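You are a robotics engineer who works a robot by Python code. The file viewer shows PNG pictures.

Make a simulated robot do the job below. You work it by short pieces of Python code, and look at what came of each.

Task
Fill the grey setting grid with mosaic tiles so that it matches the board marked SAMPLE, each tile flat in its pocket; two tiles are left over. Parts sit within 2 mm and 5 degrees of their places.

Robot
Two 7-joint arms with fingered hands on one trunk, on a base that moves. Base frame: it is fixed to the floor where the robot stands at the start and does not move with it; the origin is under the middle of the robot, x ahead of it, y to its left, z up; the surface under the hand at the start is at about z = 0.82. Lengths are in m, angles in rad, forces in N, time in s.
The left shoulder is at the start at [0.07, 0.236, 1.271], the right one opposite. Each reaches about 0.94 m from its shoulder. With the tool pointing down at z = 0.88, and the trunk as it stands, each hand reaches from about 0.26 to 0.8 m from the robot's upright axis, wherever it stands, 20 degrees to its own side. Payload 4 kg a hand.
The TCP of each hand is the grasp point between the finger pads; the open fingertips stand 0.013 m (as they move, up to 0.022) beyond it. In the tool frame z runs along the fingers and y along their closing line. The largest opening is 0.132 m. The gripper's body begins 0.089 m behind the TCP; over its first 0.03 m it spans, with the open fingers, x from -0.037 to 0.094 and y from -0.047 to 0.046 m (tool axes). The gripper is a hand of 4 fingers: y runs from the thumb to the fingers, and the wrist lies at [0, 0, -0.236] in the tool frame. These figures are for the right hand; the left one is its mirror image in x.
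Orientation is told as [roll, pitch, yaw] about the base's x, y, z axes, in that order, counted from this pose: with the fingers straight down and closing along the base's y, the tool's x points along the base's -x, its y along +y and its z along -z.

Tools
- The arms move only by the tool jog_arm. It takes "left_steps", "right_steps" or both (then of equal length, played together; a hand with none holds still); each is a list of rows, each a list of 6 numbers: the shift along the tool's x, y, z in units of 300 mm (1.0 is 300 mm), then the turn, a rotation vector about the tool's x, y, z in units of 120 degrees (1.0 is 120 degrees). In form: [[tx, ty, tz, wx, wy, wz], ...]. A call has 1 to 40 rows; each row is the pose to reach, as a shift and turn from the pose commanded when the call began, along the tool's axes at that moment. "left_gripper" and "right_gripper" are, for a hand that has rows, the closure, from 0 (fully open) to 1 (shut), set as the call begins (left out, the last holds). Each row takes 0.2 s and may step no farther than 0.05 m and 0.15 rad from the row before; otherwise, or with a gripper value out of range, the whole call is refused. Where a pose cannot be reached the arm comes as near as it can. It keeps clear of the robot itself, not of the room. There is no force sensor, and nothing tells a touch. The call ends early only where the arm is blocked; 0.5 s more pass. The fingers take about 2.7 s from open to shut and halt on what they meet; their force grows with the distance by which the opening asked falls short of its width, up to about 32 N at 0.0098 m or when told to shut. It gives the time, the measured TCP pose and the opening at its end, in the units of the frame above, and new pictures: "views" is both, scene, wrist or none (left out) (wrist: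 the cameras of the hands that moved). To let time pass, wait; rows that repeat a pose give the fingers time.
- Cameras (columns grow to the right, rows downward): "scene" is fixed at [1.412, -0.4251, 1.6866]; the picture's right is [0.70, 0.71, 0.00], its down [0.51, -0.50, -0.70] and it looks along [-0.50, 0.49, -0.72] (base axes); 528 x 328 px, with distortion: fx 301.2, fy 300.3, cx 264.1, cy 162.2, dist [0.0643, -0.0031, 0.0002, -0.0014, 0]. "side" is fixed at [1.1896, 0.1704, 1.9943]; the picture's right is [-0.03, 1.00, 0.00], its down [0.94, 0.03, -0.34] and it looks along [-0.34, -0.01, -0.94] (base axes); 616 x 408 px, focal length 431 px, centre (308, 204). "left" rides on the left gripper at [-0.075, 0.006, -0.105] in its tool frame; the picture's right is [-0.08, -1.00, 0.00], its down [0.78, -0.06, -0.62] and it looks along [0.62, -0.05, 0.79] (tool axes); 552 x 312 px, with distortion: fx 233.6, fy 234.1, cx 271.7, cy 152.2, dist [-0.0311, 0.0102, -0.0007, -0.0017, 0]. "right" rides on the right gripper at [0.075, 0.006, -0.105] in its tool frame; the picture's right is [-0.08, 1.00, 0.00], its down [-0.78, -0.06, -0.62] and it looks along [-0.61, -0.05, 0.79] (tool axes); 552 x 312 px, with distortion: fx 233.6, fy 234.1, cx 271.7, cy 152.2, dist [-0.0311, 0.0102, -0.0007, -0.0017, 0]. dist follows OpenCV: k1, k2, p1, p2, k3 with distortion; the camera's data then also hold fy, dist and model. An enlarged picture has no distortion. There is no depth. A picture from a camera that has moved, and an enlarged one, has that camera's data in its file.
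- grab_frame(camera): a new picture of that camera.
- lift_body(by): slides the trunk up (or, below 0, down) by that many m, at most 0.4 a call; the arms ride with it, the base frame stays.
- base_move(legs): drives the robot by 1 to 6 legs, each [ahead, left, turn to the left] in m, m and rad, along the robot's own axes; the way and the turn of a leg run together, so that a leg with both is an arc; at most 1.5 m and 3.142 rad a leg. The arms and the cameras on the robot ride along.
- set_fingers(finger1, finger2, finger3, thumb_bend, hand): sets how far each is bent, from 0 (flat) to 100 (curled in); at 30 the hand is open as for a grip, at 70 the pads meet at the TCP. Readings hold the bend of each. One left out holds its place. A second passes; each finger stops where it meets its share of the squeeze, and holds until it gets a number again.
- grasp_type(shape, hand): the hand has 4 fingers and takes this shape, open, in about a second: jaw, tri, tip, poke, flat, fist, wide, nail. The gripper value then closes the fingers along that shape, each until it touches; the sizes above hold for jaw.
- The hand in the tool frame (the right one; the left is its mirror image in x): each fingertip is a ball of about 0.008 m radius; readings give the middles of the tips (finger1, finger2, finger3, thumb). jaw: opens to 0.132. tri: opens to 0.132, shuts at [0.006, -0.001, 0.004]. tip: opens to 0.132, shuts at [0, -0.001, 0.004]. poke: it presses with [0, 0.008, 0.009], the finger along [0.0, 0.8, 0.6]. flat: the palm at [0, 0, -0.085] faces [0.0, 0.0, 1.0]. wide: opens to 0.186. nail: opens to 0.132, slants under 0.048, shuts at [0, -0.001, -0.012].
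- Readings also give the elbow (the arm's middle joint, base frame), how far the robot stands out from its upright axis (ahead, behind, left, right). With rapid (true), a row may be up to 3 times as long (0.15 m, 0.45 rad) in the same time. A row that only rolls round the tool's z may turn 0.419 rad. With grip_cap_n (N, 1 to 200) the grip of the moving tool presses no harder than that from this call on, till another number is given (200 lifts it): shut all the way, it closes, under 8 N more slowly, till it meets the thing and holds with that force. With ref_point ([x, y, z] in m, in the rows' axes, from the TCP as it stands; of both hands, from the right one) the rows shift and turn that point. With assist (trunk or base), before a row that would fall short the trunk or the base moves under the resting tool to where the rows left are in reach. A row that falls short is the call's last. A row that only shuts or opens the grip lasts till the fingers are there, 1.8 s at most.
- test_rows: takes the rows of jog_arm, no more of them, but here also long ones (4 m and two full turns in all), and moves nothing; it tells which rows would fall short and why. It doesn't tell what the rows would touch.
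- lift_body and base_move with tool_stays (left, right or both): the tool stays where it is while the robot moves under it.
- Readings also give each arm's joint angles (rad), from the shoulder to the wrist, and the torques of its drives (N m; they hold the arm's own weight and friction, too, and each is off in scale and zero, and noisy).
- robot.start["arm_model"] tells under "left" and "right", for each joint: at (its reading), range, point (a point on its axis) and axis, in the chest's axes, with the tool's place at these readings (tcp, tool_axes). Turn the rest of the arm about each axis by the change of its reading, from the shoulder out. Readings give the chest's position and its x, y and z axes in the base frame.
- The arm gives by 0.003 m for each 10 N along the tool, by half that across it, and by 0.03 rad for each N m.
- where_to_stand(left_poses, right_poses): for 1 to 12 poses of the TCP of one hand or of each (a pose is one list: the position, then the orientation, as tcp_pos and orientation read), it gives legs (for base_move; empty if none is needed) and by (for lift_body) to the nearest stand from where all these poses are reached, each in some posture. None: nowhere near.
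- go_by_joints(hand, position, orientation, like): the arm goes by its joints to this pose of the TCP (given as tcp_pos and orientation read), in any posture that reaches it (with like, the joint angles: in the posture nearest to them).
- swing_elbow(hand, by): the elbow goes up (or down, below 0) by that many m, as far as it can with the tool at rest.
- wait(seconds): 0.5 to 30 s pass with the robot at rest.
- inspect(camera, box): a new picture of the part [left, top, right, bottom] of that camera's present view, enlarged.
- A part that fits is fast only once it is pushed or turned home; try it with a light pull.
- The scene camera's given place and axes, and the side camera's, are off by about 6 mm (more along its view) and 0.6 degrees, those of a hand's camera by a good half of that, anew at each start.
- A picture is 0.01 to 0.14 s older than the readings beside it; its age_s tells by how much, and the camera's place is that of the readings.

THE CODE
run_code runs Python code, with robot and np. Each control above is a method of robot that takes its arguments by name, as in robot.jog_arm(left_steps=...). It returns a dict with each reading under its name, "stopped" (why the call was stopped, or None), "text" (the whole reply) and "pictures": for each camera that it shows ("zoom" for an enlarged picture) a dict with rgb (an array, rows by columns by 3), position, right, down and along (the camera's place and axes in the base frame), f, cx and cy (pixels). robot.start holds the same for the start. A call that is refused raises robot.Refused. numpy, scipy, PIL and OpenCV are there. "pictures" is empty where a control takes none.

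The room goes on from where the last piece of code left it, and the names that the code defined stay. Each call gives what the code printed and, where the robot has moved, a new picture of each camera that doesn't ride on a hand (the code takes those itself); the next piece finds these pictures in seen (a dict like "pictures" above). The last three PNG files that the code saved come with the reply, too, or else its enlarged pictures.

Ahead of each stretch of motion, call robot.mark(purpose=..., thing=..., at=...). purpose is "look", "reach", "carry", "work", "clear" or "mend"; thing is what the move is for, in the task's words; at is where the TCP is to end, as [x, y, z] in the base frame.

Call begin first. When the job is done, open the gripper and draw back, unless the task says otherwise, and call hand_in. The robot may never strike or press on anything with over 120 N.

Request:
begin()

```text
The code runs in /workdir/runs/start0.
time: 0.0
left_tcp_pos: [0.421, 0.3951, 1.0737]
left_orientation: [-0.003, -0.001, 0.0]
left_width: 0.1321
left_shape: jaw
left_bend: [30.0, 30.0, 30.0, 30.0]
left_fingertips: [[-0.0233, 0.0742, 0.0051], [-0.0005, 0.0742, 0.005], [0.0226, 0.0746, 0.0047], [-0.0003, -0.0759, 0.004]]
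left_joint angles: [-0.291, 2.21, 0.284, 2.124, -1.164, 0.469, -2.302]
left_joint torques: [10.86, 10.89, 6.12, -3.91, 0.01, -0.03, 0.05]
left_elbow: [0.1623, 0.5111, 1.4688]
right_tcp_pos: [0.4112, -0.0207, 1.0738]
right_orientation: [0.0, 0.002, 0.0]
right_width: 0.1318
right_shape: jaw
right_bend: [30.0, 30.0, 30.0, 30.0]
right_fingertips: [[0.023, 0.0743, 0.005], [-0.0001, 0.0739, 0.0057], [-0.0236, 0.074, 0.0054], [0.0002, -0.0742, 0.0041]]
right_joint angles: [1.972, 0.302, -1.621, 2.028, -1.461, 0.372, 1.738]
right_joint torques: [20.38, 2.25, 10.84, -3.19, -0.08, -0.04, -0.09]
right_elbow: [0.3842, -0.3091, 1.4033]
trunk travel left (down, up): [-0.75, 0.19]
robot x, y, heading: [-0.0041, 0.0, -0.004]
stands out: [0.521, 0.288, 0.596, 0.367]
chest position: [0.004, 0.0018, 1.2699]
chest axes: [[1.0, 0.0, -0.003], [0.0, 1.0, -0.0013], [0.003, 0.0013, 1.0]]
at 0 s; pictures: scene, side
```

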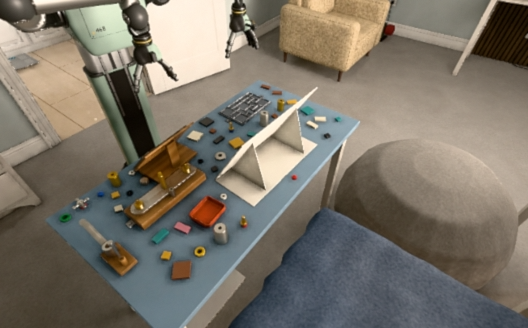

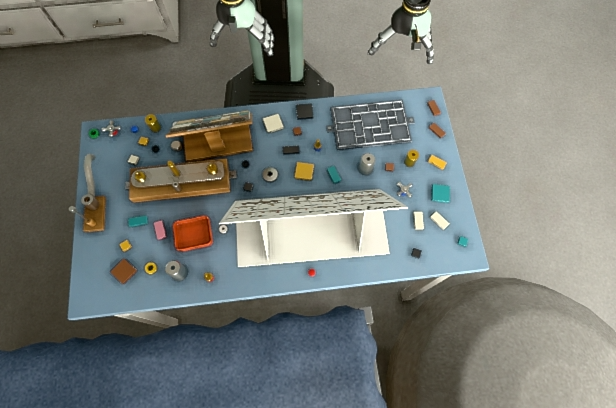

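```python
from PIL import Image
import cv2
print(robot.start.keys())
for k,v in robot.start['pictures'].items():
    print(k,{a:(b if a!='rgb' else b.shape) for a,b in v.items()})
def save(p,name,scale=1):
    im=Image.fromarray(p['rgb'] if isinstance(p,dict) else p)
    if scale!=1: im=im.resize((int(im.width*scale),int(im.height*scale)),Image.LANCZOS)
    im.save(name)
r=robot.inspect(camera='side',box=[320,85,470,185]); save(r['pictures']['zoom'],'a.png'); print({a:(b if a!='rgb' else b.shape) for a,b in r['pictures']['zoom'].items()})
r=robot.grab_frame(camera='left'); print(r['pictures'].keys()); save(r['pictures']['left'],'b.png',2)
r=robot.grab_frame(camera='right'); save(r['pictures']['right'],'c.png',2)
```

```text
dict_keys(['stopped', 'text', 'time', 'left_tcp_pos', 'left_orientation', 'left_width', 'left_shape', 'left_bend', 'left_fingertips', 'left_joint angles', 'left_joint torques', 'left_elbow', 'right_tcp_pos', 'right_orientation', 'right_width', 'right_shape', 'right_bend', 'right_fingertips', 'right_joint angles', 'right_joint torques', 'right_elbow', 'trunk travel left (down, up)', 'robot x, y, heading', 'stands out', 'chest position', 'chest axes', 'pictures', 'arm_model'])
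scene {'position': array([ 1.412 , -0.4251,  1.6866]), 'right': array([0.7004, 0.7138, 0.    ]), 'down': array([ 0.5127, -0.5031, -0.6957]), 'along': array([-0.4966,  0.4872, -0.7183]), 'f': 301.2, 'cx': 264.1, 'cy': 162.2, 'fy': 300.3, 'dist': array([ 0.0643, -0.0031,  0.0002, -0.0014,  0.    ]), 'model': 'radial', 'age_s': 0.081, 'rgb': (328, 528, 3)}
right {'position': array([ 0.3361, -0.0153,  1.1793]), 'right': array([7.74e-02, 9.97e-01, 4.00e-04]), 'down': array([ 0.786 , -0.0613,  0.6152]), 'along': array([ 0.6134, -0.0473, -0.7883]), 'f': 233.6, 'cx': 271.7, 'cy': 152.2, 'fy': 234.1, 'dist': array([-0.0311,  0.0102, -0.0007, -0.0017,  0.    ]), 'model': 'radial', 'age_s': 0.076, 'rgb': (312, 552, 3)}
left {'position': array([0.4956, 0.401 , 1.1799]), 'right': array([ 0.0781, -0.997 ,  0.001 ]), 'down': array([-0.7852, -0.0609,  0.6162]), 'along': array([-0.6142, -0.0489, -0.7877]), 'f': 233.6, 'cx': 271.7, 'cy': 152.2, 'fy': 234.1, 'dist': array([-0.0311,  0.0102, -0.0007, -0.0017,  0.    ]), 'model': 'radial', 'age_s': 0.089, 'rgb': (312, 552, 3)}
side {'position': array([1.1896, 0.1704, 1.9943]), 'right': array([-0.0311,  0.9995,  0.    ]), 'down': array([ 0.9391,  0.0292, -0.3424]), 'along': array([-0.3423, -0.0106, -0.9395]), 'f': 430.8, 'cx': 308.0, 'cy': 204.0, 'age_s': 0.094, 'rgb': (408, 616, 3)}
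{'position': array([1.1896, 0.1704, 1.9943]), 'right': array([-0.0311,  0.9995,  0.    ]), 'down': array([ 0.9391,  0.0292, -0.3424]), 'along': array([-0.3423, -0.0106, -0.9395]), 'f': 1757.5, 'cx': -47.0, 'cy': 485.5, 'age_s': 0.094, 'rgb': (408, 616, 3)}
dict_keys(['left'])
at 0 s; pictures: a.png, b.png, c.png
```

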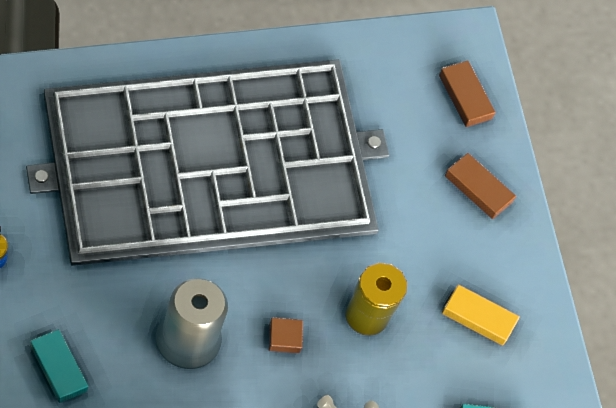

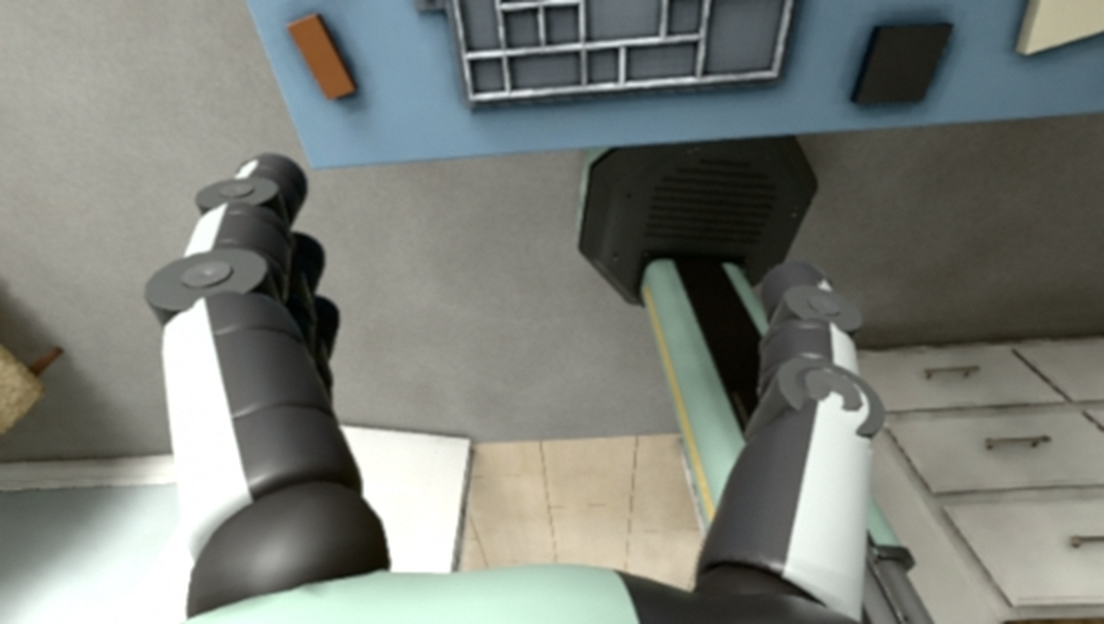

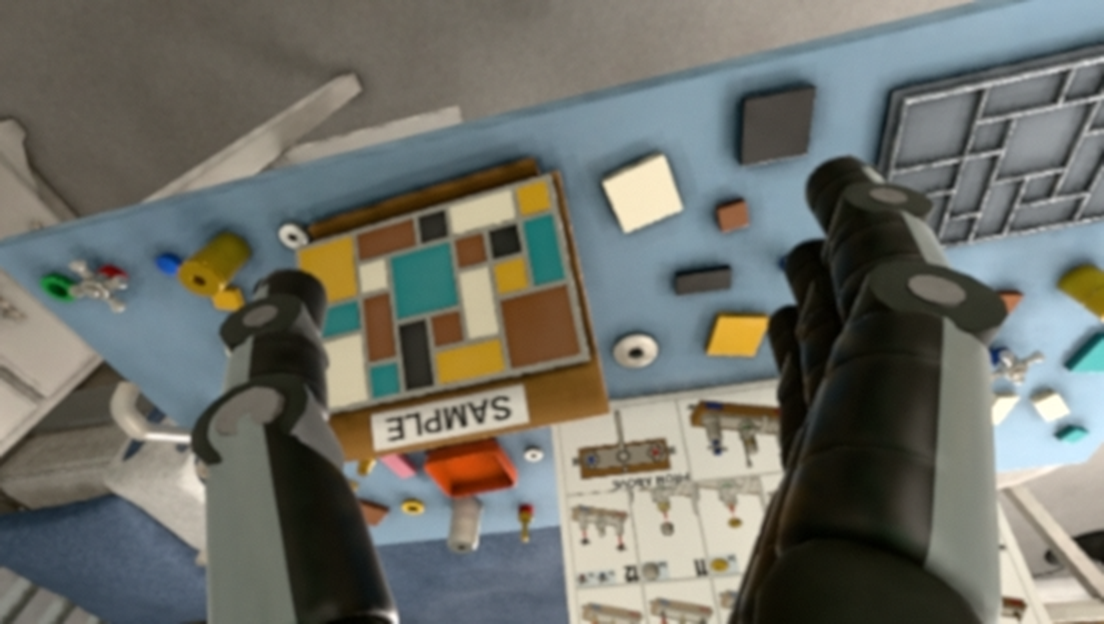

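```python
r=robot.inspect(camera='right',box=[135,70,325,240]); zs=r['pictures']['zoom']; print({a:(b if a!='rgb' else b.shape) for a,b in zs.items()})
Image.fromarray(zs['rgb'][::-1,::-1]).resize((zs['rgb'].shape[1]*2,zs['rgb'].shape[0]*2),Image.LANCZOS).save('a.png')
r=robot.inspect(camera='side',box=[60,90,280,300]); save(r['pictures']['zoom'],'b.png',2)
r=robot.inspect(camera='side',box=[240,80,500,290]); save(r['pictures']['zoom'],'c.png',2)
```

```text
{'position': array([ 0.3361, -0.0153,  1.1793]), 'right': array([7.74e-02, 9.97e-01, 4.00e-04]), 'down': array([ 0.786 , -0.0613,  0.6152]), 'along': array([ 0.6134, -0.0473, -0.7883]), 'f': 428.5, 'cx': 353.3, 'cy': 151.7, 'age_s': 0.076, 'rgb': (315, 552, 3)}
at 0 s; pictures: a.png, b.png, c.png
```

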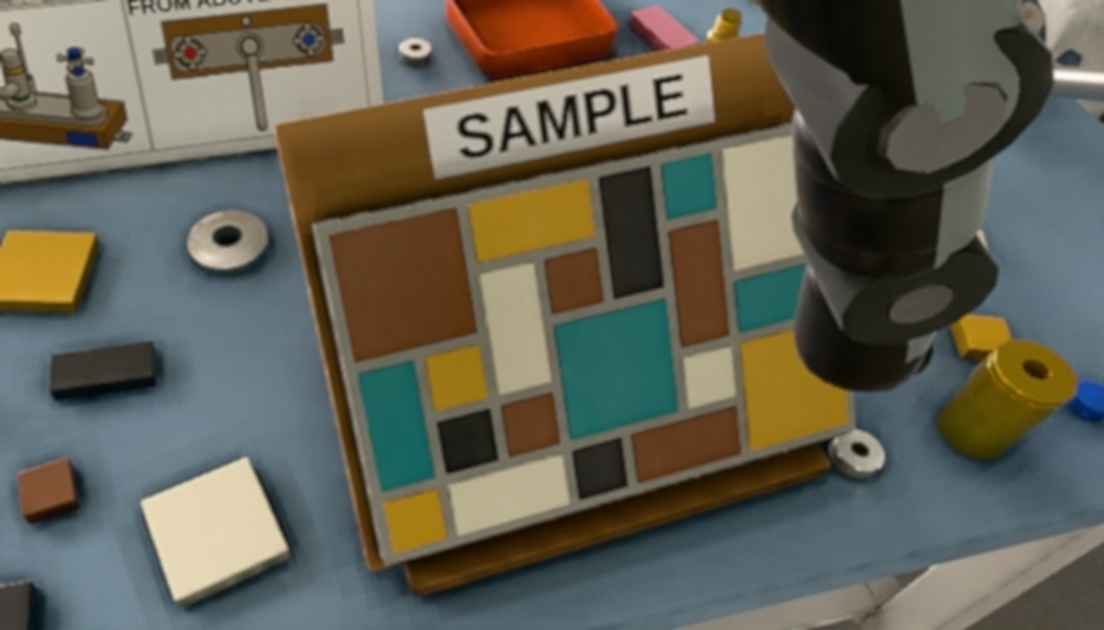

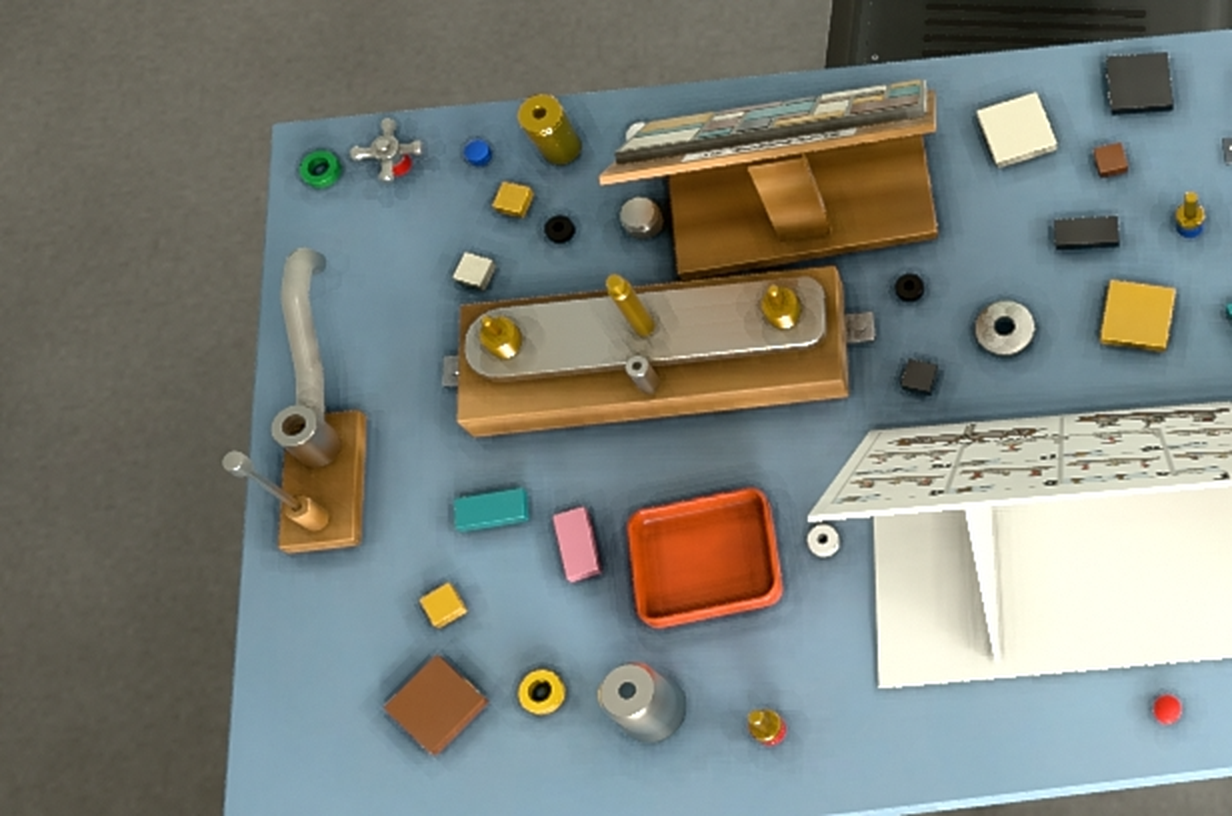

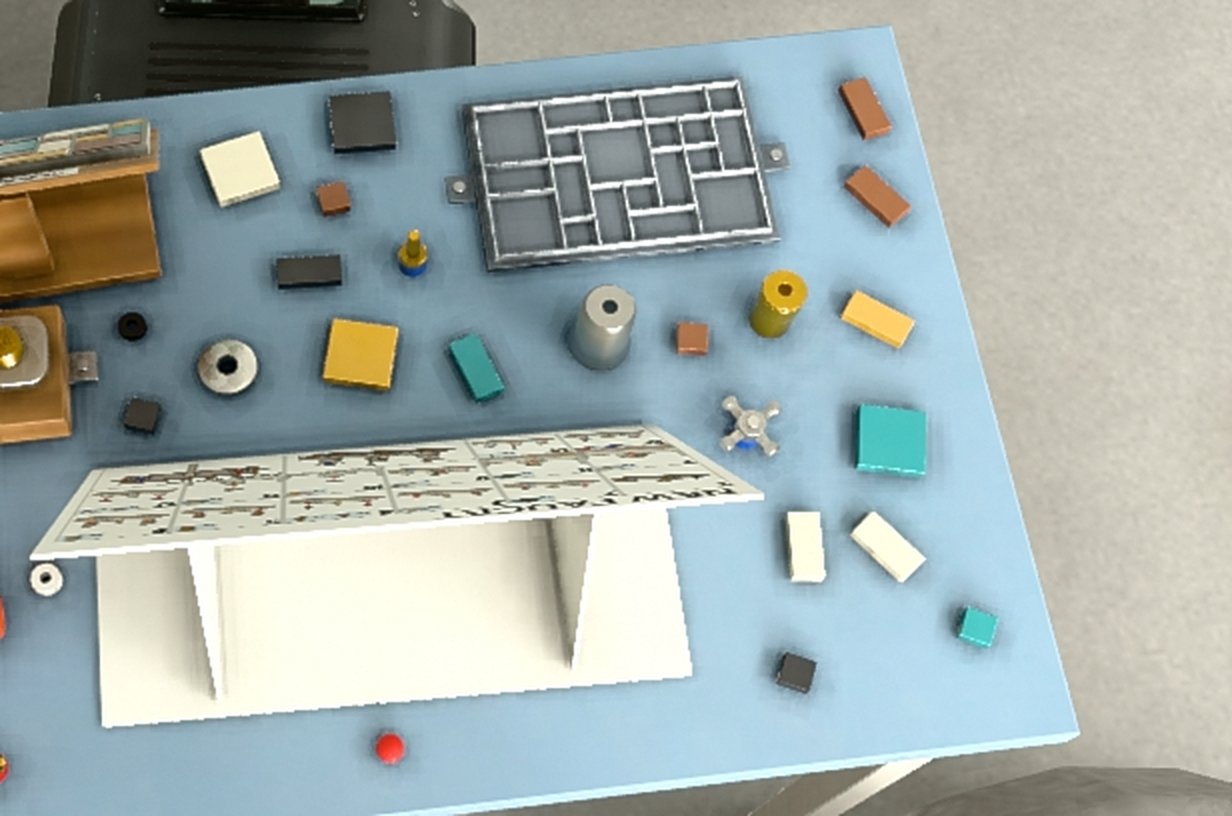

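```python
import pickle, json
def zoom(cam,box):
    return robot.inspect(camera=cam,box=[float(b) for b in box])['pictures']['zoom']
def ray(p,u,v):
    x=(u-p['cx'])/p['f']; y=(v-p['cy'])/p.get('fy',p['f'])
    if 'dist' in p and p['dist'] is not None:
        K=np.eye(3); x,y=cv2.undistortPoints(np.array([[[x,y]]],float),K,np.array(p['dist'],float))[0,0]
    d=x*np.array(p['right'])+y*np.array(p['down'])+np.array(p['along']); return d/np.linalg.norm(d)
def onz(p,u,v,z):
    d=ray(p,u,v); o=np.array(p['position']); return o+d*(z-o[2])/d[2]
def proj(p,X):
    X=np.atleast_2d(X)-np.array(p['position']); a=X@np.array(p['along'])
    x=X@np.array(p['right'])/a; y=X@np.array(p['down'])/a
    if 'dist' in p and p['dist'] is not None:
        k1,k2,p1,p2,k3=p['dist']; r2=x*x+y*y; s=1+k1*r2+k2*r2*r2
        x,y=x*s+2*p1*x*y+p2*(r2+2*x*x), y*s+p1*(r2+2*y*y)+2*p2*x*y
    return np.stack([p['cx']+p['f']*x,p['cy']+p.get('fy',p['f'])*y],1)
zg=zoom('side',[322,90,424,158]); save(zg,'a.png',2)
print(zg['f'])
zs2=zoom('scene',[205,80,295,136]); save(zs2,'b.png',2.3)
zl=zoom('left',[200,0,300,57]); save(zl,'c.png',2.2)
```

```text
2584.6
at 0 s; pictures: a.png, b.png, c.png
```

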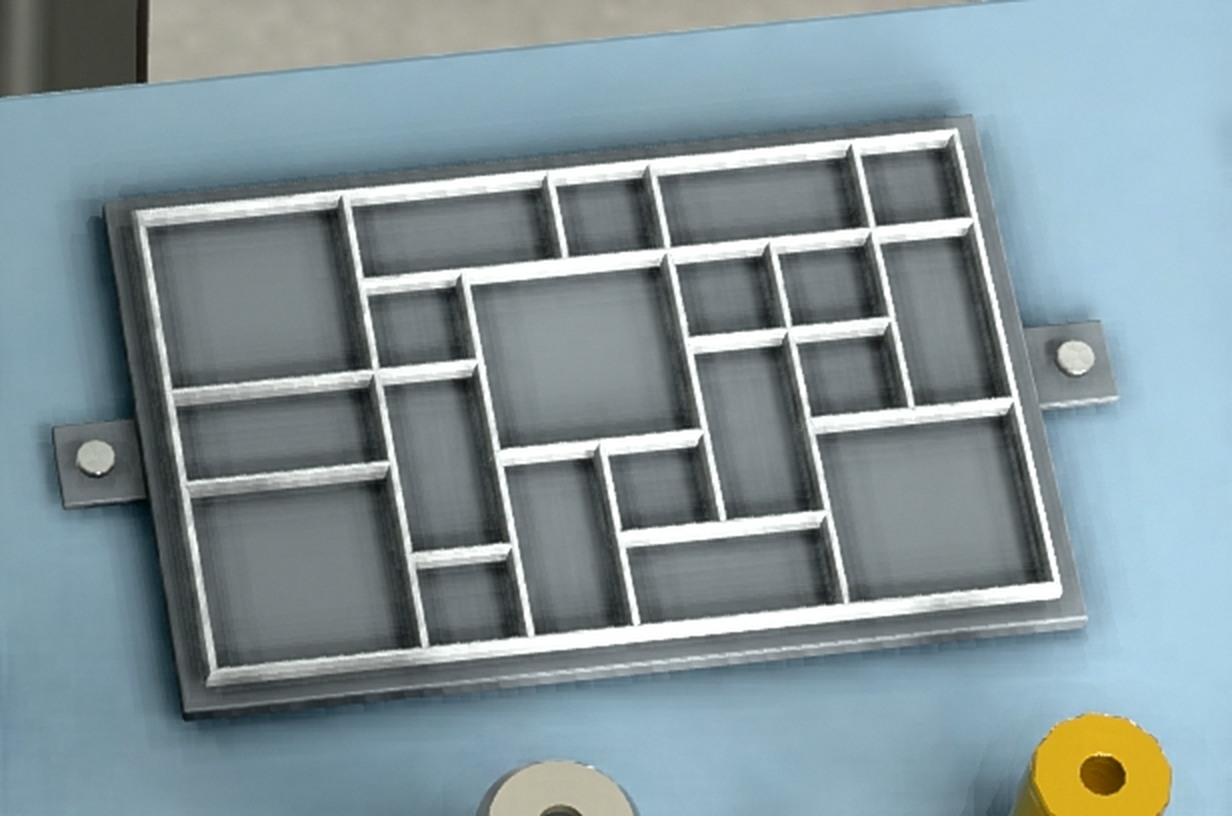

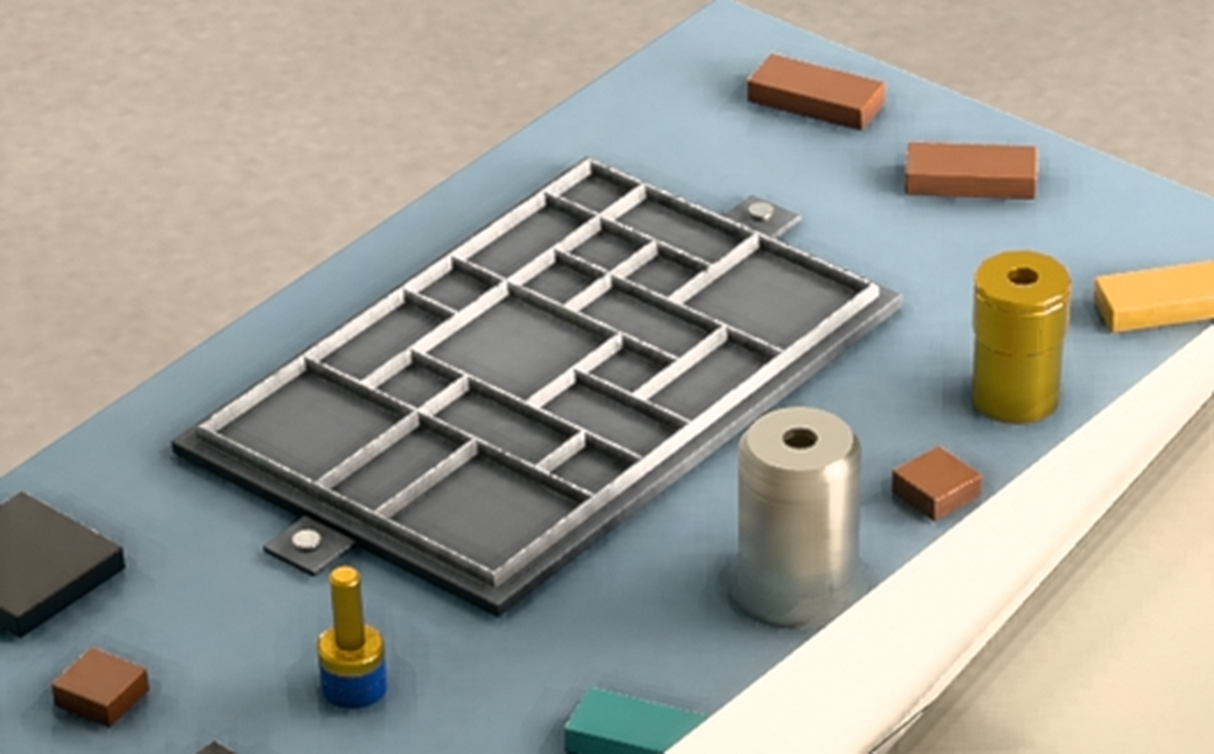

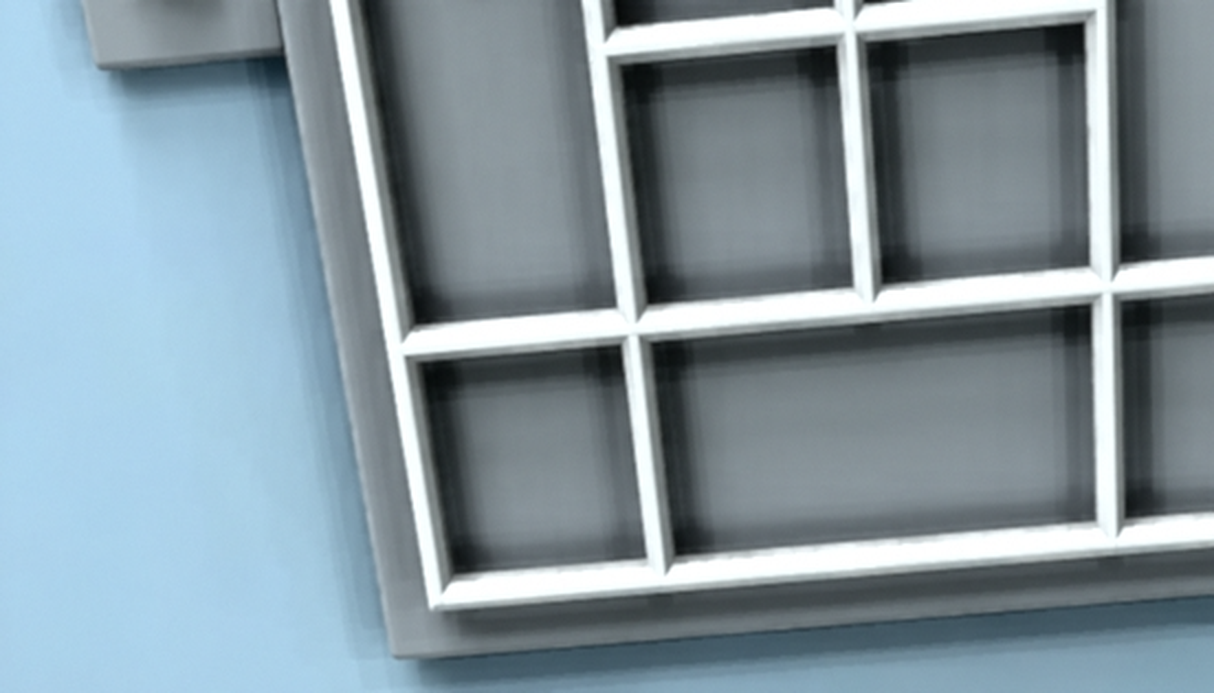

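```python
def tri(obs):
    A=np.zeros((3,3)); b=np.zeros(3)
    for p,u,v in obs:
        d=ray(p,u,v); M=np.eye(3)-np.outer(d,d); A+=M; b+=M@np.array(p['position'])
    X=np.linalg.solve(A,b)
    res=[np.linalg.norm(np.cross(X-np.array(p['position']),ray(p,u,v))) for p,u,v in obs]
    return X,np.round(res,4)
np.set_printoptions(precision=4,suppress=True,linewidth=160)
S=[(134,212),(955,130),(1059,587),(209,675)]
C=[(199,427),(588,157),(876,285),(496,573)]
for s,c in zip(S,C):
    print(tri([(zg,s[0]/2,s[1]/2),(zs2,c[0]/2.3,c[1]/2.3)]), onz(zg,s[0]/2,s[1]/2,0.83), onz(zs2,c[0]/2.3,c[1]/2.3,0.83))
print(tri([(zg,955/2,130/2),(zl,435/2.2,603/2.2)]),onz(zl,435/2.2,603/2.2,0.83),onz(zl,1107/2.2,538/2.2,0.83))
# tile thickness from scene view: brown tile vertical edge
for (a,b) in [((861,106),(861,128)),((937,494),(937,518)),((907,170),(907,194)),((108,700),(108,724))]:
    B=onz(zs2,b[0]/2.3,b[1]/2.3,0.82)
    hs=np.linspace(0,0.02,201); pp=proj(zs2,B+np.outer(hs,[0,0,1]))*2.3
    print(B,hs[np.argmin(abs(pp[:,1]-a[1]))])
print(robot.start['arm_model'])
```

```text
(array([0.4555, 0.225 , 0.8484]), array([0.0017, 0.0017])) [0.442 0.225 0.83 ] [0.4366 0.2395 0.83  ]
(array([0.4202, 0.4377, 0.843 ]), array([0.0012, 0.0012])) [0.4103 0.4403 0.83  ] [0.4064 0.4512 0.83  ]
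(array([0.5514, 0.4586, 0.8403]), array([0.0008, 0.0008])) [0.5449 0.4608 0.83  ] [0.5419 0.4694 0.83  ]
(array([0.5872, 0.2447, 0.8483]), array([0.001, 0.001])) [0.5766 0.2455 0.83  ] [0.5704 0.2595 0.83  ]
(array([0.3973, 0.4461, 0.8102]), array([0.0012, 0.0012])) [0.4028 0.4448 0.83  ] [0.4162 0.366  0.83  ]
[0.4537 0.5503 0.82  ] 0.0097
[0.6444 0.3961 0.82  ] 0.0103
[0.4979 0.5306 0.82  ] 0.0105
[0.5309 0.125  0.82  ] 0.0102
{'left': {'at': [-0.29217, 2.20889, 0.28519, 2.12424, -1.16483, 0.46897, -2.30157], 'range': [[-1.15192, 2.96706], [-0.40143, 2.56563], [-2.56563, 2.56563], [0.03491, 2.51327], [-1.46608, 1.46608], [-2.00713, 2.00713], [-3.00197, 3.00197]], 'point': [[0.0662, 0.1606, 0.0007], [0.0662, 0.2338, 0.0008], [0.0839, 0.3174, 0.0604], [0.1561, 0.5073, 0.1977], [0.3864, 0.3679, 0.1141], [0.4132, 0.3917, 0.0443], [0.4135, 0.3918, -0.0107]], 'axis': [[0.0, -1.0, -0.0013], [0.9585, 0.0004, -0.2852], [-0.1699, -0.8024, -0.572], [0.0499, 0.5727, -0.8182], [-0.6618, -0.5946, -0.4565], [-0.6675, 0.7446, -0.0021], [-0.0052, -0.0018, 1.0]], 'slides': [False, False, False, False, False, False, False], 'tcp': [0.4144, 0.3921, -0.192], 'tool_axes': [[-1.0, -0.0001, -0.0052], [-0.0001, 1.0, 0.0018], [0.0052, 0.0018, -1.0]]}, 'right': {'at': [1.97205, 0.30177, -1.62124, 2.02825, -1.46032, 0.37228, 1.738], 'range': [[-1.15192, 2.96706], [-0.40143, 2.56563], [-2.56563, 2.56563], [0.03491, 2.51327], [-1.46608, 1.46608], [-2.00713, 2.00713], [-3.00197, 3.00197]], 'point': [[0.0662, -0.164, 0.0003], [0.0662, -0.2372, 0.0002], [0.1576, -0.2682, 0.0393], [0.3803, -0.3107, 0.1327], [0.374, -0.0293, 0.1159], [0.4025, -0.0245, 0.0429], [0.4028, -0.0244, -0.0121]], 'axis': [[0.0, -1.0, -0.0013], [0.3933, 0.0012, -0.9194], [0.8779, -0.2977, 0.3751], [-0.379, 0.047, 0.9242], [0.9169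, 0.154, 0.3682], [-0.166, 0.9861, 0.0011], [0.0045, 0.0019, -1.0]], 'slides': [False, False, False, False, False, False, False], 'tcp': [0.4036, -0.024, -0.1935], 'tool_axes': [[-1.0, 0.0004, -0.0045], [0.0004, 1.0, 0.0019], [0.0045, 0.0019, -1.0]]}}
at 0 s; pictures: none, as the robot has not moved
```

```python
from scipy.spatial.transform import Rotation as Rot
R0=np.diag([-1.,1,-1])
def Rof(o): return Rot.from_euler('xyz',o).as_matrix()@R0
st=robot.start
def tipsW(s,h):
    return np.array(s[h+'_tcp_pos'])+np.array(s[h+'_fingertips'])@Rof(s[h+'_orientation']).T
from PIL import ImageDraw
def circ(im,p,X,r,sc,col=(255,0,0)):
    d=ImageDraw.Draw(im)
    v=X-np.array(p['position']); L=np.linalg.norm(v); v/=L
    a=np.cross(v,[0.3,0.2,1]); a/=np.linalg.norm(a); b=np.cross(v,a)
    t=np.linspace(0,2*np.pi,60); rr=r/np.sqrt(1-(r/L)**2)
    q=(proj(p,X+rr*(np.outer(np.cos(t),a)+np.outer(np.sin(t),b)))+0.0)*sc
    d.line([tuple(x) for x in q],fill=col)
ims=[]
for h,boxes in (('left',[[70,60,200,190],[350,110,480,240]]),('right',[[360,60,490,190],[80,110,210,240]])):
    for b in boxes:
        z=zoom(h,b); im=Image.fromarray(z['rgb']); im=im.resize((im.width*2,im.height*2),Image.LANCZOS)
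        for X in tipsW(st,h): circ(im,z,X,0.008,2)
        ims.append(im); print(im.size)
W=Image.new('RGB',(ims[0].width*2,ims[0].height*2))
for i,im in enumerate(ims): W.paste(im,((i%2)*im.width,(i//2)*im.height))
W.save('a.png')
z=zoom('side',[360,0,460,70]); im=Image.fromarray(z['rgb']); im=im.resize((im.width*2,im.height*2),Image.LANCZOS)
for X in tipsW(st,'left'): circ(im,z,X,0.008,2)
im.save('b.png')
z=zoom('scene',[30,60,330,328]); save(z,'c.png',2)
```

```text
(1104, 630)
(1104, 630)
(1104, 630)
(1104, 630)
at 0 s; pictures: b.png, c.png
```

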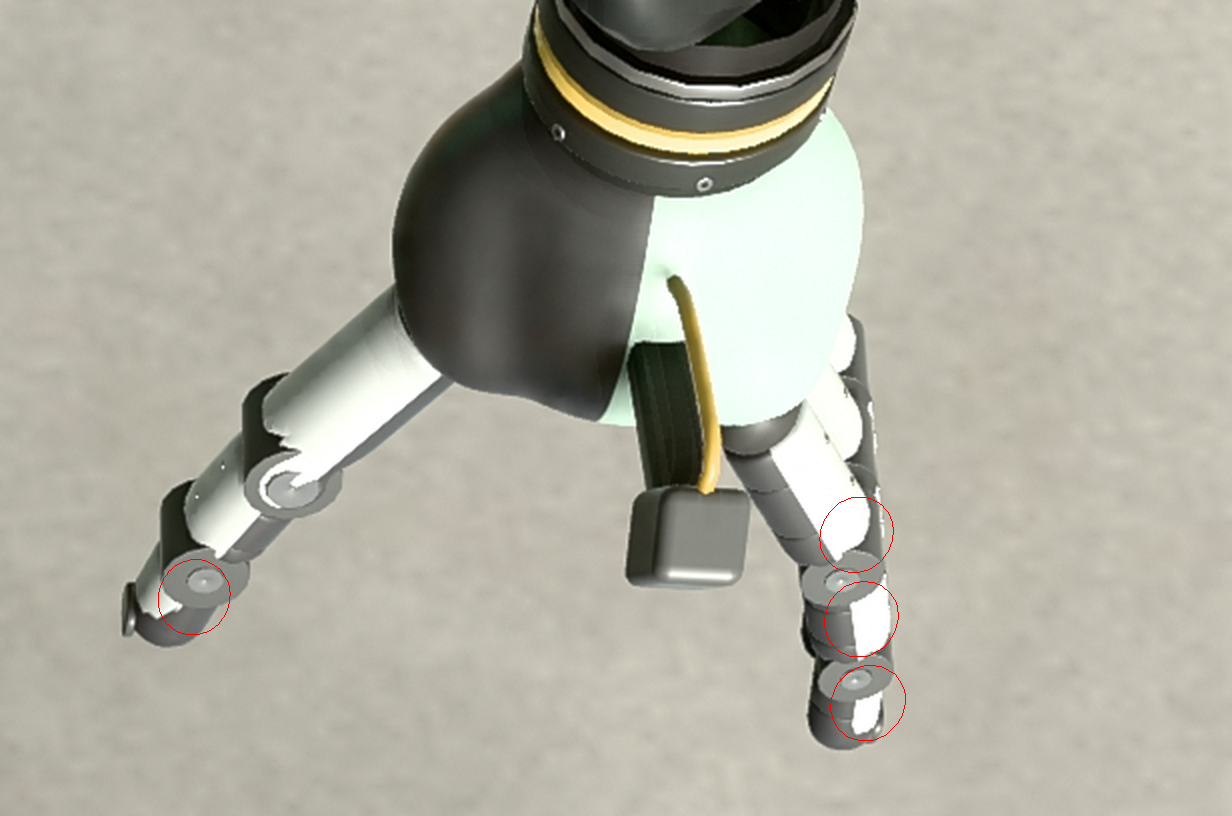

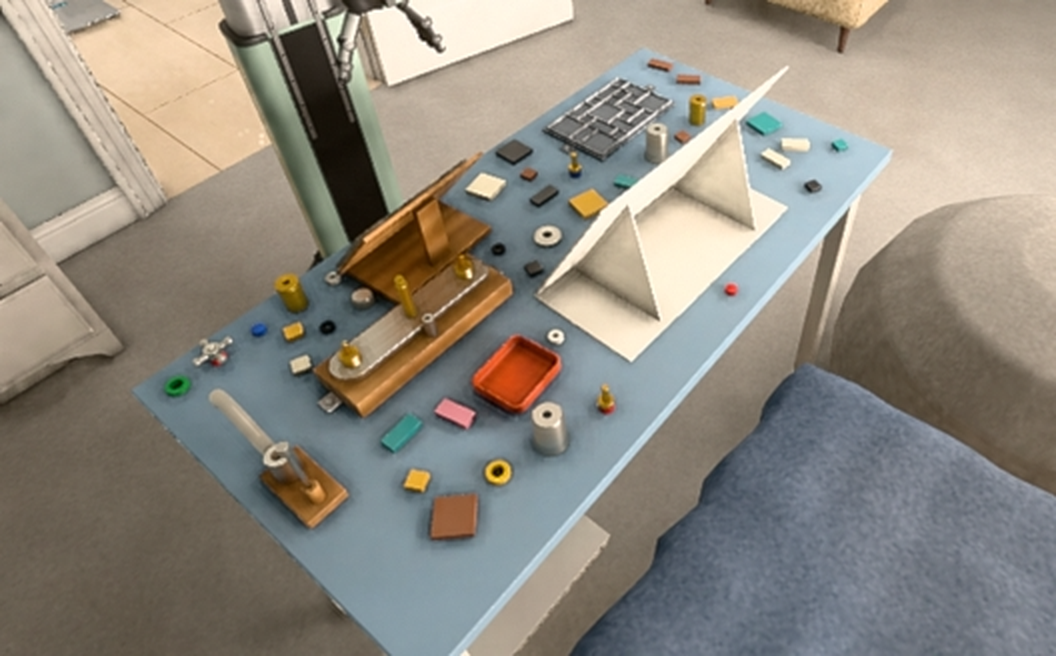

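View /workdir/runs/start0/a.png

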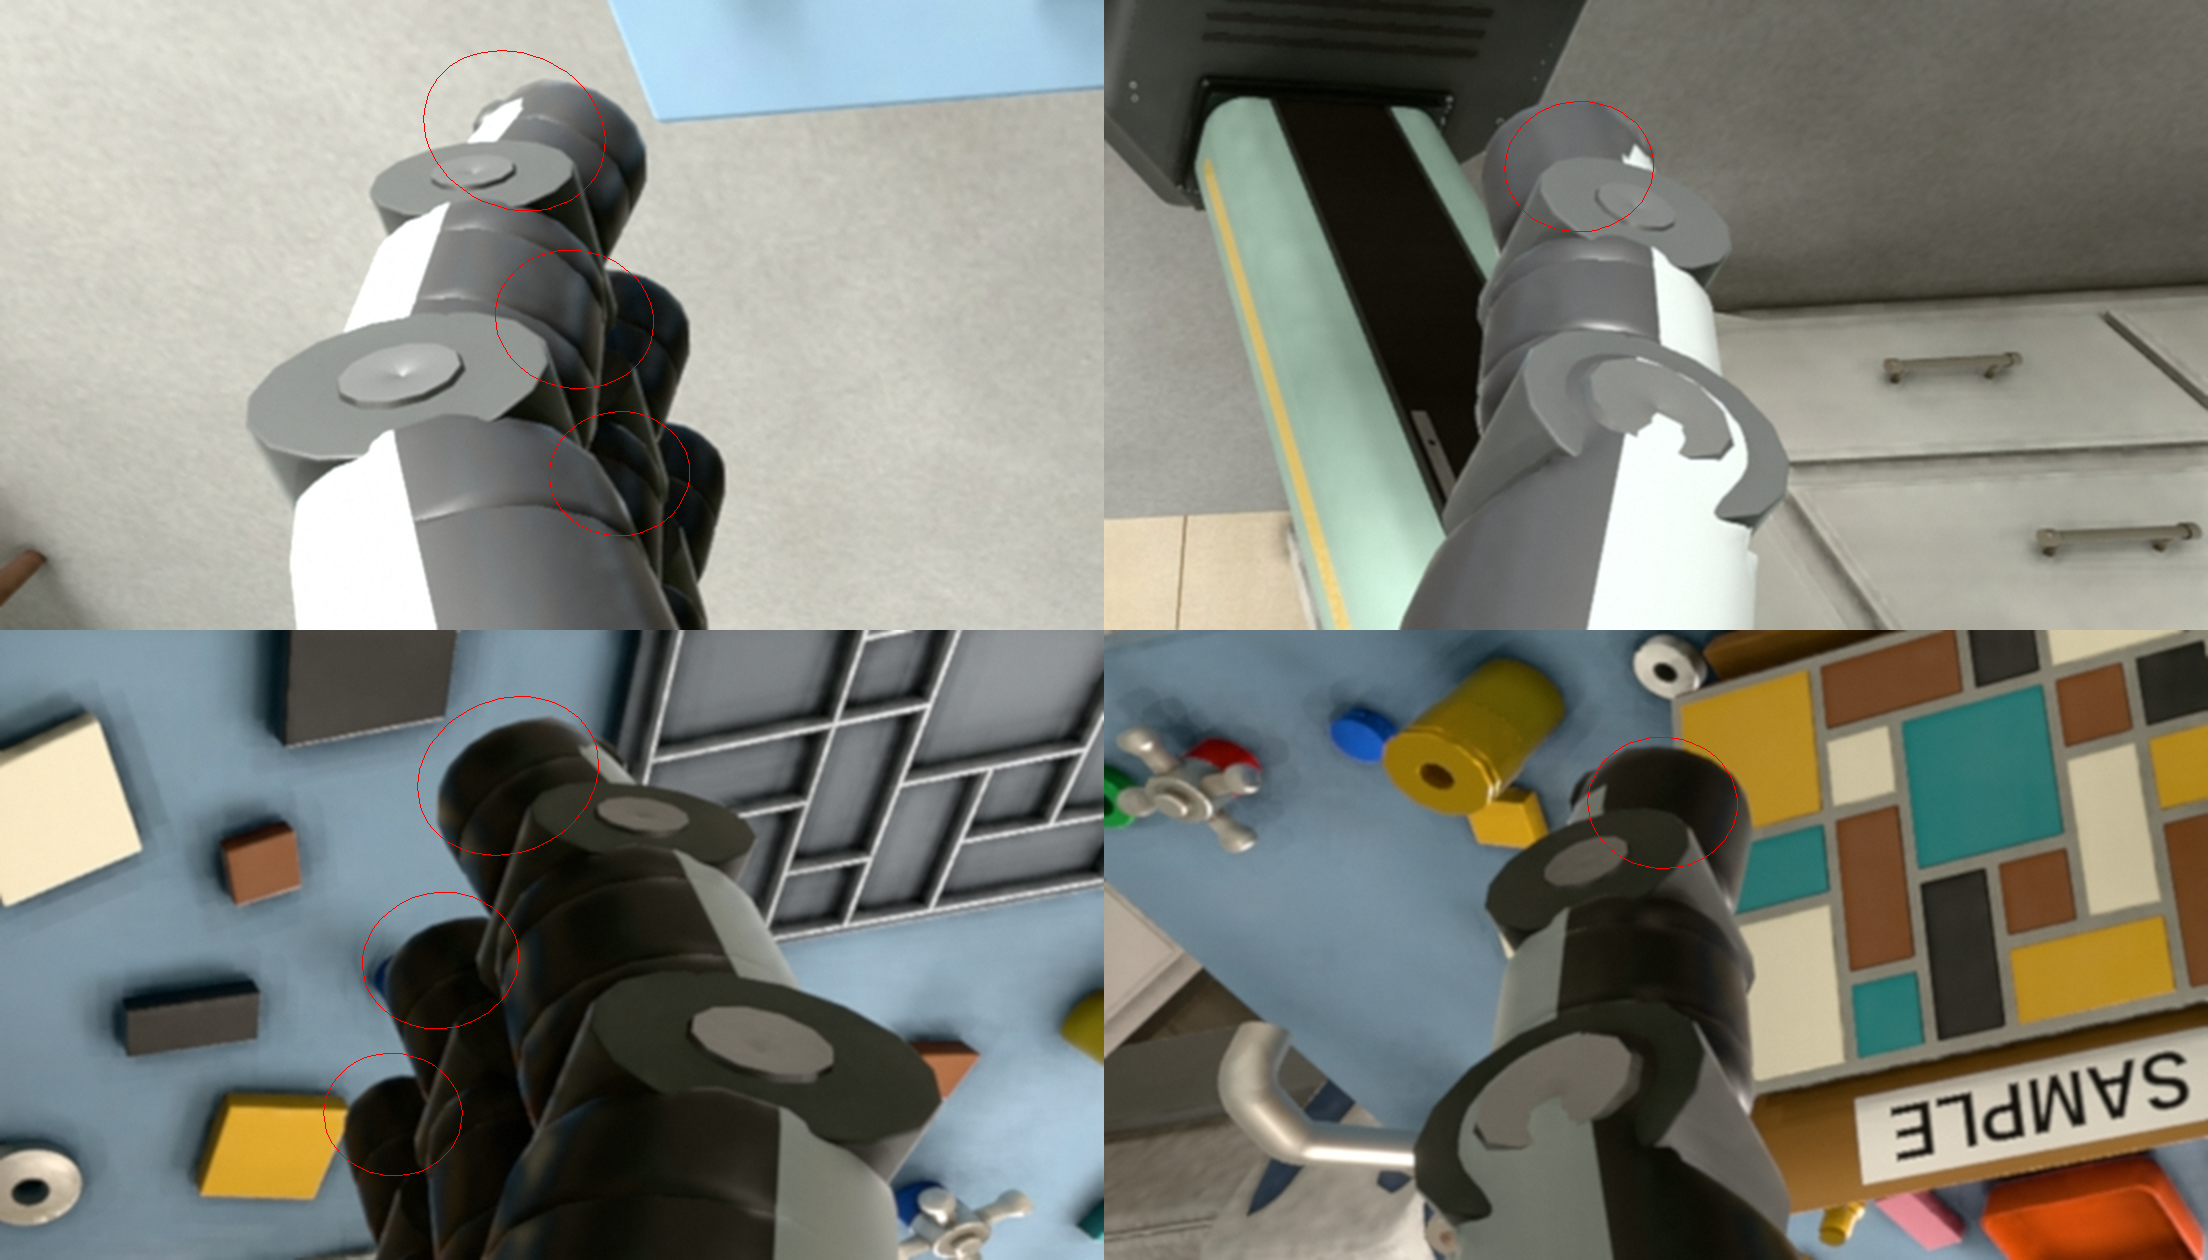

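```python
lib=r'''
import numpy as np, cv2
from scipy.spatial.transform import Rotation as Rot
from scipy.ndimage import map_coordinates, gaussian_filter
from scipy.optimize import least_squares
from PIL import Image, ImageDraw
def camR(p):
    M=np.stack([p['right'],p['down'],p['along']],1).astype(float); U,_,Vt=np.linalg.svd(M); return U@Vt
def corr(p,c):
    R=p['Rn'] if 'Rn' in p else camR(p); pn=p['pn'] if 'pn' in p else np.array(p['position'],float)
    R2=R@Rot.from_rotvec(c[3:]).as_matrix()
    q=dict(p); q.update(Rn=R,pn=pn,position=pn+R@c[:3],right=R2[:,0],down=R2[:,1],along=R2[:,2]); return q
def Rz(a): return np.array([[np.cos(a),-np.sin(a),0],[np.sin(a),np.cos(a),0],[0,0,1.]])
SG=np.array([[1,1],[-1,1],[-1,-1],[1,-1]])
def boxpts(c,R,dim):
    # c: middle of the bottom face; 0-3 top, 4-7 bottom
    L=np.array([[s[0]*dim[0]/2,s[1]*dim[1]/2,z] for z in (dim[2],0) for s in SG]); return c+L@R.T
def boxedges(P,cam):
    cen=P.mean(0); vis=[]
    for i in range(4):
        j=(i+1)%4; m=(P[i]+P[j]+P[i+4]+P[j+4])/4; n=m-cen; n/=np.linalg.norm(n); v=cam-m; vis.append(n@v/np.linalg.norm(v))
    E=[]
    for i in range(4):
        j=(i+1)%4
        E.append((i,j,'sil' if vis[i]<=0 else 'in'))
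        if vis[i]>0: E.append((i+4,j+4,'bot'))
        if (vis[i]>0)!=(vis[j]>0): E.append((j,j+4,'vert'))
    return E
def samp(img,uv):
    sh=uv.shape[:-1]; u=uv[...,0].ravel()-0.5; v=uv[...,1].ravel()-0.5
    if img.ndim==2: return map_coordinates(img,[v,u],order=1,mode='nearest').reshape(sh)
    return np.stack([map_coordinates(img[...,k],[v,u],order=1,mode='nearest') for k in range(img.shape[2])],-1).reshape(sh+(img.shape[2],))
def feat(p):
    if 'ft' not in p:
        lab=cv2.cvtColor(p['rgb'].astype(np.float32)/255,cv2.COLOR_RGB2Lab); lab[...,1:]*=1.5
        p['ft']=gaussian_filter(lab,(0.7,0.7,0))
    return p['ft']
# pockets: name:(col,row,ncol,nrow); col 0 = robot's left, row 0 = far
PK={'brown4':(0,0,2,2),'yellow2':(2,0,2,1),'black2':(4,0,1,2),'teal1':(5,0,1,1),'white4':(6,0,2,2),
'white2v':(2,1,1,2),'brown1f':(3,1,1,1),'brown2v':(5,1,1,2),'teal2v':(0,2,1,2),'yellow1f':(1,2,1,1),'teal4':(3,2,2,2),'teal2h':(6,2,2,1),
'black1f':(1,3,1,1),'brown1n':(2,3,1,1),'white1':(5,3,1,1),'yellow4':(6,3,2,2),'yellow1n':(0,4,1,1),'white2h':(1,4,2,1),'black1n':(3,4,1,1),'brown2h':(4,4,2,1)}
def gpt(g,col,row,dz=0):
    # g: x,y,z(ridge),yaw,pitch
    col=np.asarray(col,float); row=np.asarray(row,float)
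    L=np.stack([(2.5-row)*g[4],(4-col)*g[4],0*col+dz],-1); return np.array(g[:3])+L@Rz(g[3]).T
SEG=set()
for c,r,w,h in PK.values():
    for i in range(w): SEG.add((c+i,r,c+i+1,r)); SEG.add((c+i,r+h,c+i+1,r+h))
    for i in range(h): SEG.add((c,r+i,c,r+i+1)); SEG.add((c+w,r+i,c+w,r+i+1))
SEG=sorted(SEG)
'''
open('lib.py','w').write(lib); exec(lib)
def b2s(pt): return (170+(pt[0]-616)/3.886,195+(pt[1]-408)/3.886)
def c2s(pt): return (370+(pt[0]-616)/3.886,185+(pt[1]-408)/3.886)
raw={'y1A':(b2s,[(502,181),(533,186),(526,211),(494,204)]),'w1':(b2s,[(463,252),(494,260),(484,283),(453,275)]),
't2A':(b2s,[(452,499),(524,488),(528,518),(455,529)]),'p2':(b2s,[(553,513),(585,507),(599,570),(566,578)]),
'y1B':(b2s,[(419,598),(450,583),(467,608),(436,624)]),'b4':(b2s,[(384,705),(438,656),(487,703),(433,752)]),'k1A':(b2s,[(908,359),(938,364),(931,390),(902,384)]),
'w4':(c2s,[(200,148),(261,132),(280,186),(219,202)]),'k4':(c2s,[(328,94),(391,91),(397,145),(334,148)]),'b1A':(c2s,[(317,185),(346,181),(351,207),(322,211)]),
'k2':(c2s,[(276,257),(340,255),(341,281),(277,283)]),'y4':(c2s,[(333,319),(399,324),(390,386),(324,380)]),'t2B':(c2s,[(448,342),(476,333),(504,388),(476,397)]),
'b1B':(c2s,[(678,322),(708,323),(708,350),(678,349)]),'b2A':(c2s,[(839,83),(867,77),(891,127),(864,134)]),'b2B':(c2s,[(846,178),(868,165),(911,206),(889,220)]),
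'y2':(c2s,[(842,313),(857,291),(915,319),(901,343)]),'t4':(c2s,[(859,404),(926,407),(927,472),(858,468)]),'w2A':(c2s,[(787,512),(819,512),(826,578),(792,579)]),
'w2B':(c2s,[(852,534),(874,512),(925,557),(903,579)]),'t1':(c2s,[(966,606),(998,612),(990,643),(958,636)]),'k1B':(c2s,[(784,653),(816,659),(808,689),(776,682)])}
side0=st['pictures']['side']
T={}
for n,(fn,pts) in raw.items():
    P=np.array([onz(side0,*fn(q),0.83) for q in pts]); e1=(P[1]-P[0]+P[2]-P[3])/2; e2=(P[3]-P[0]+P[2]-P[1])/2
    a,b=(e1,e2) if np.linalg.norm(e1)>np.linalg.norm(e2) else (e2,e1)
    yaw=(np.arctan2(a[1],a[0])+np.pi/2)%np.pi-np.pi/2
    T[n]=np.array([*P.mean(0)[:2],yaw]); print(n,T[n][:2],round(np.degrees(yaw),1),np.linalg.norm(a).round(4),np.linalg.norm(b).round(4))
SV={}
ims=[]
for n in T:
    u,v=proj(side0,[*T[n][:2],0.825])[0]
    z=zoom('side',[u-51,v-34,u+51,v+34]); z['cam']='side'; SV[n]=z
    uu,vv=proj(z,[*T[n][:2],0.825])[0].astype(int)
    ims.append(Image.fromarray(z['rgb']).crop((uu-80,vv-80,uu+80,vv+80)).resize((240,240),Image.LANCZOS))
W=Image.new('RGB',(240*6,240*4))
for i,im in enumerate(ims): W.paste(im,(i%6*240,i//6*240))
W.save('a.png')
```

```text
y1A [ 0.5749 -0.3485] 80.0 0.0259 0.0214
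w1 [ 0.6379 -0.3694] 76.4 0.0257 0.0202
t2A [ 0.8313 -0.3244] -79.0 0.0525 0.0237
p2 [ 0.8546 -0.258 ] 19.5 0.0507 0.0235
y1B [ 0.9031 -0.346 ] 40.2 0.0239 0.0235
b4 [ 0.9754 -0.3385] 51.5 0.0513 0.0476
k1A [ 0.7159 -0.0191] 80.5 0.0228 0.0211
w4 [0.5024 0.0417] 20.3 0.0517 0.0502
k4 [0.4558 0.1375] -85.1 0.0507 0.0504
b1A [0.5263 0.1174] 11.9 0.0237 0.0231
k2 [0.5912 0.1002] -86.2 0.0497 0.0226
y4 [0.6605 0.1437] -5.7 0.0518 0.0505
t2B [0.6685 0.2309] 25.8 0.05 0.0227
b1B [0.6392 0.3965] 89.7 0.0229 0.0227
b2A [0.4299 0.5423] 19.4 0.0495 0.0236
b2B [0.5095 0.5472] 40.8 0.0479 0.0222
y2 [0.6182 0.5396] 61.7 0.049 0.0235
t4 [0.7181 0.5427] -4.3 0.0521 0.0506
w2A [0.8047 0.4733] 1.7 0.051 0.0241
w2B [0.8031 0.5334] 46.0 0.0482 0.0245
t1 [0.8607 0.5933] -18.9 0.0242 0.0229
k1B [0.899  0.4609] 79.8 0.0228 0.0227
at 0 s; pictures: a.png
```

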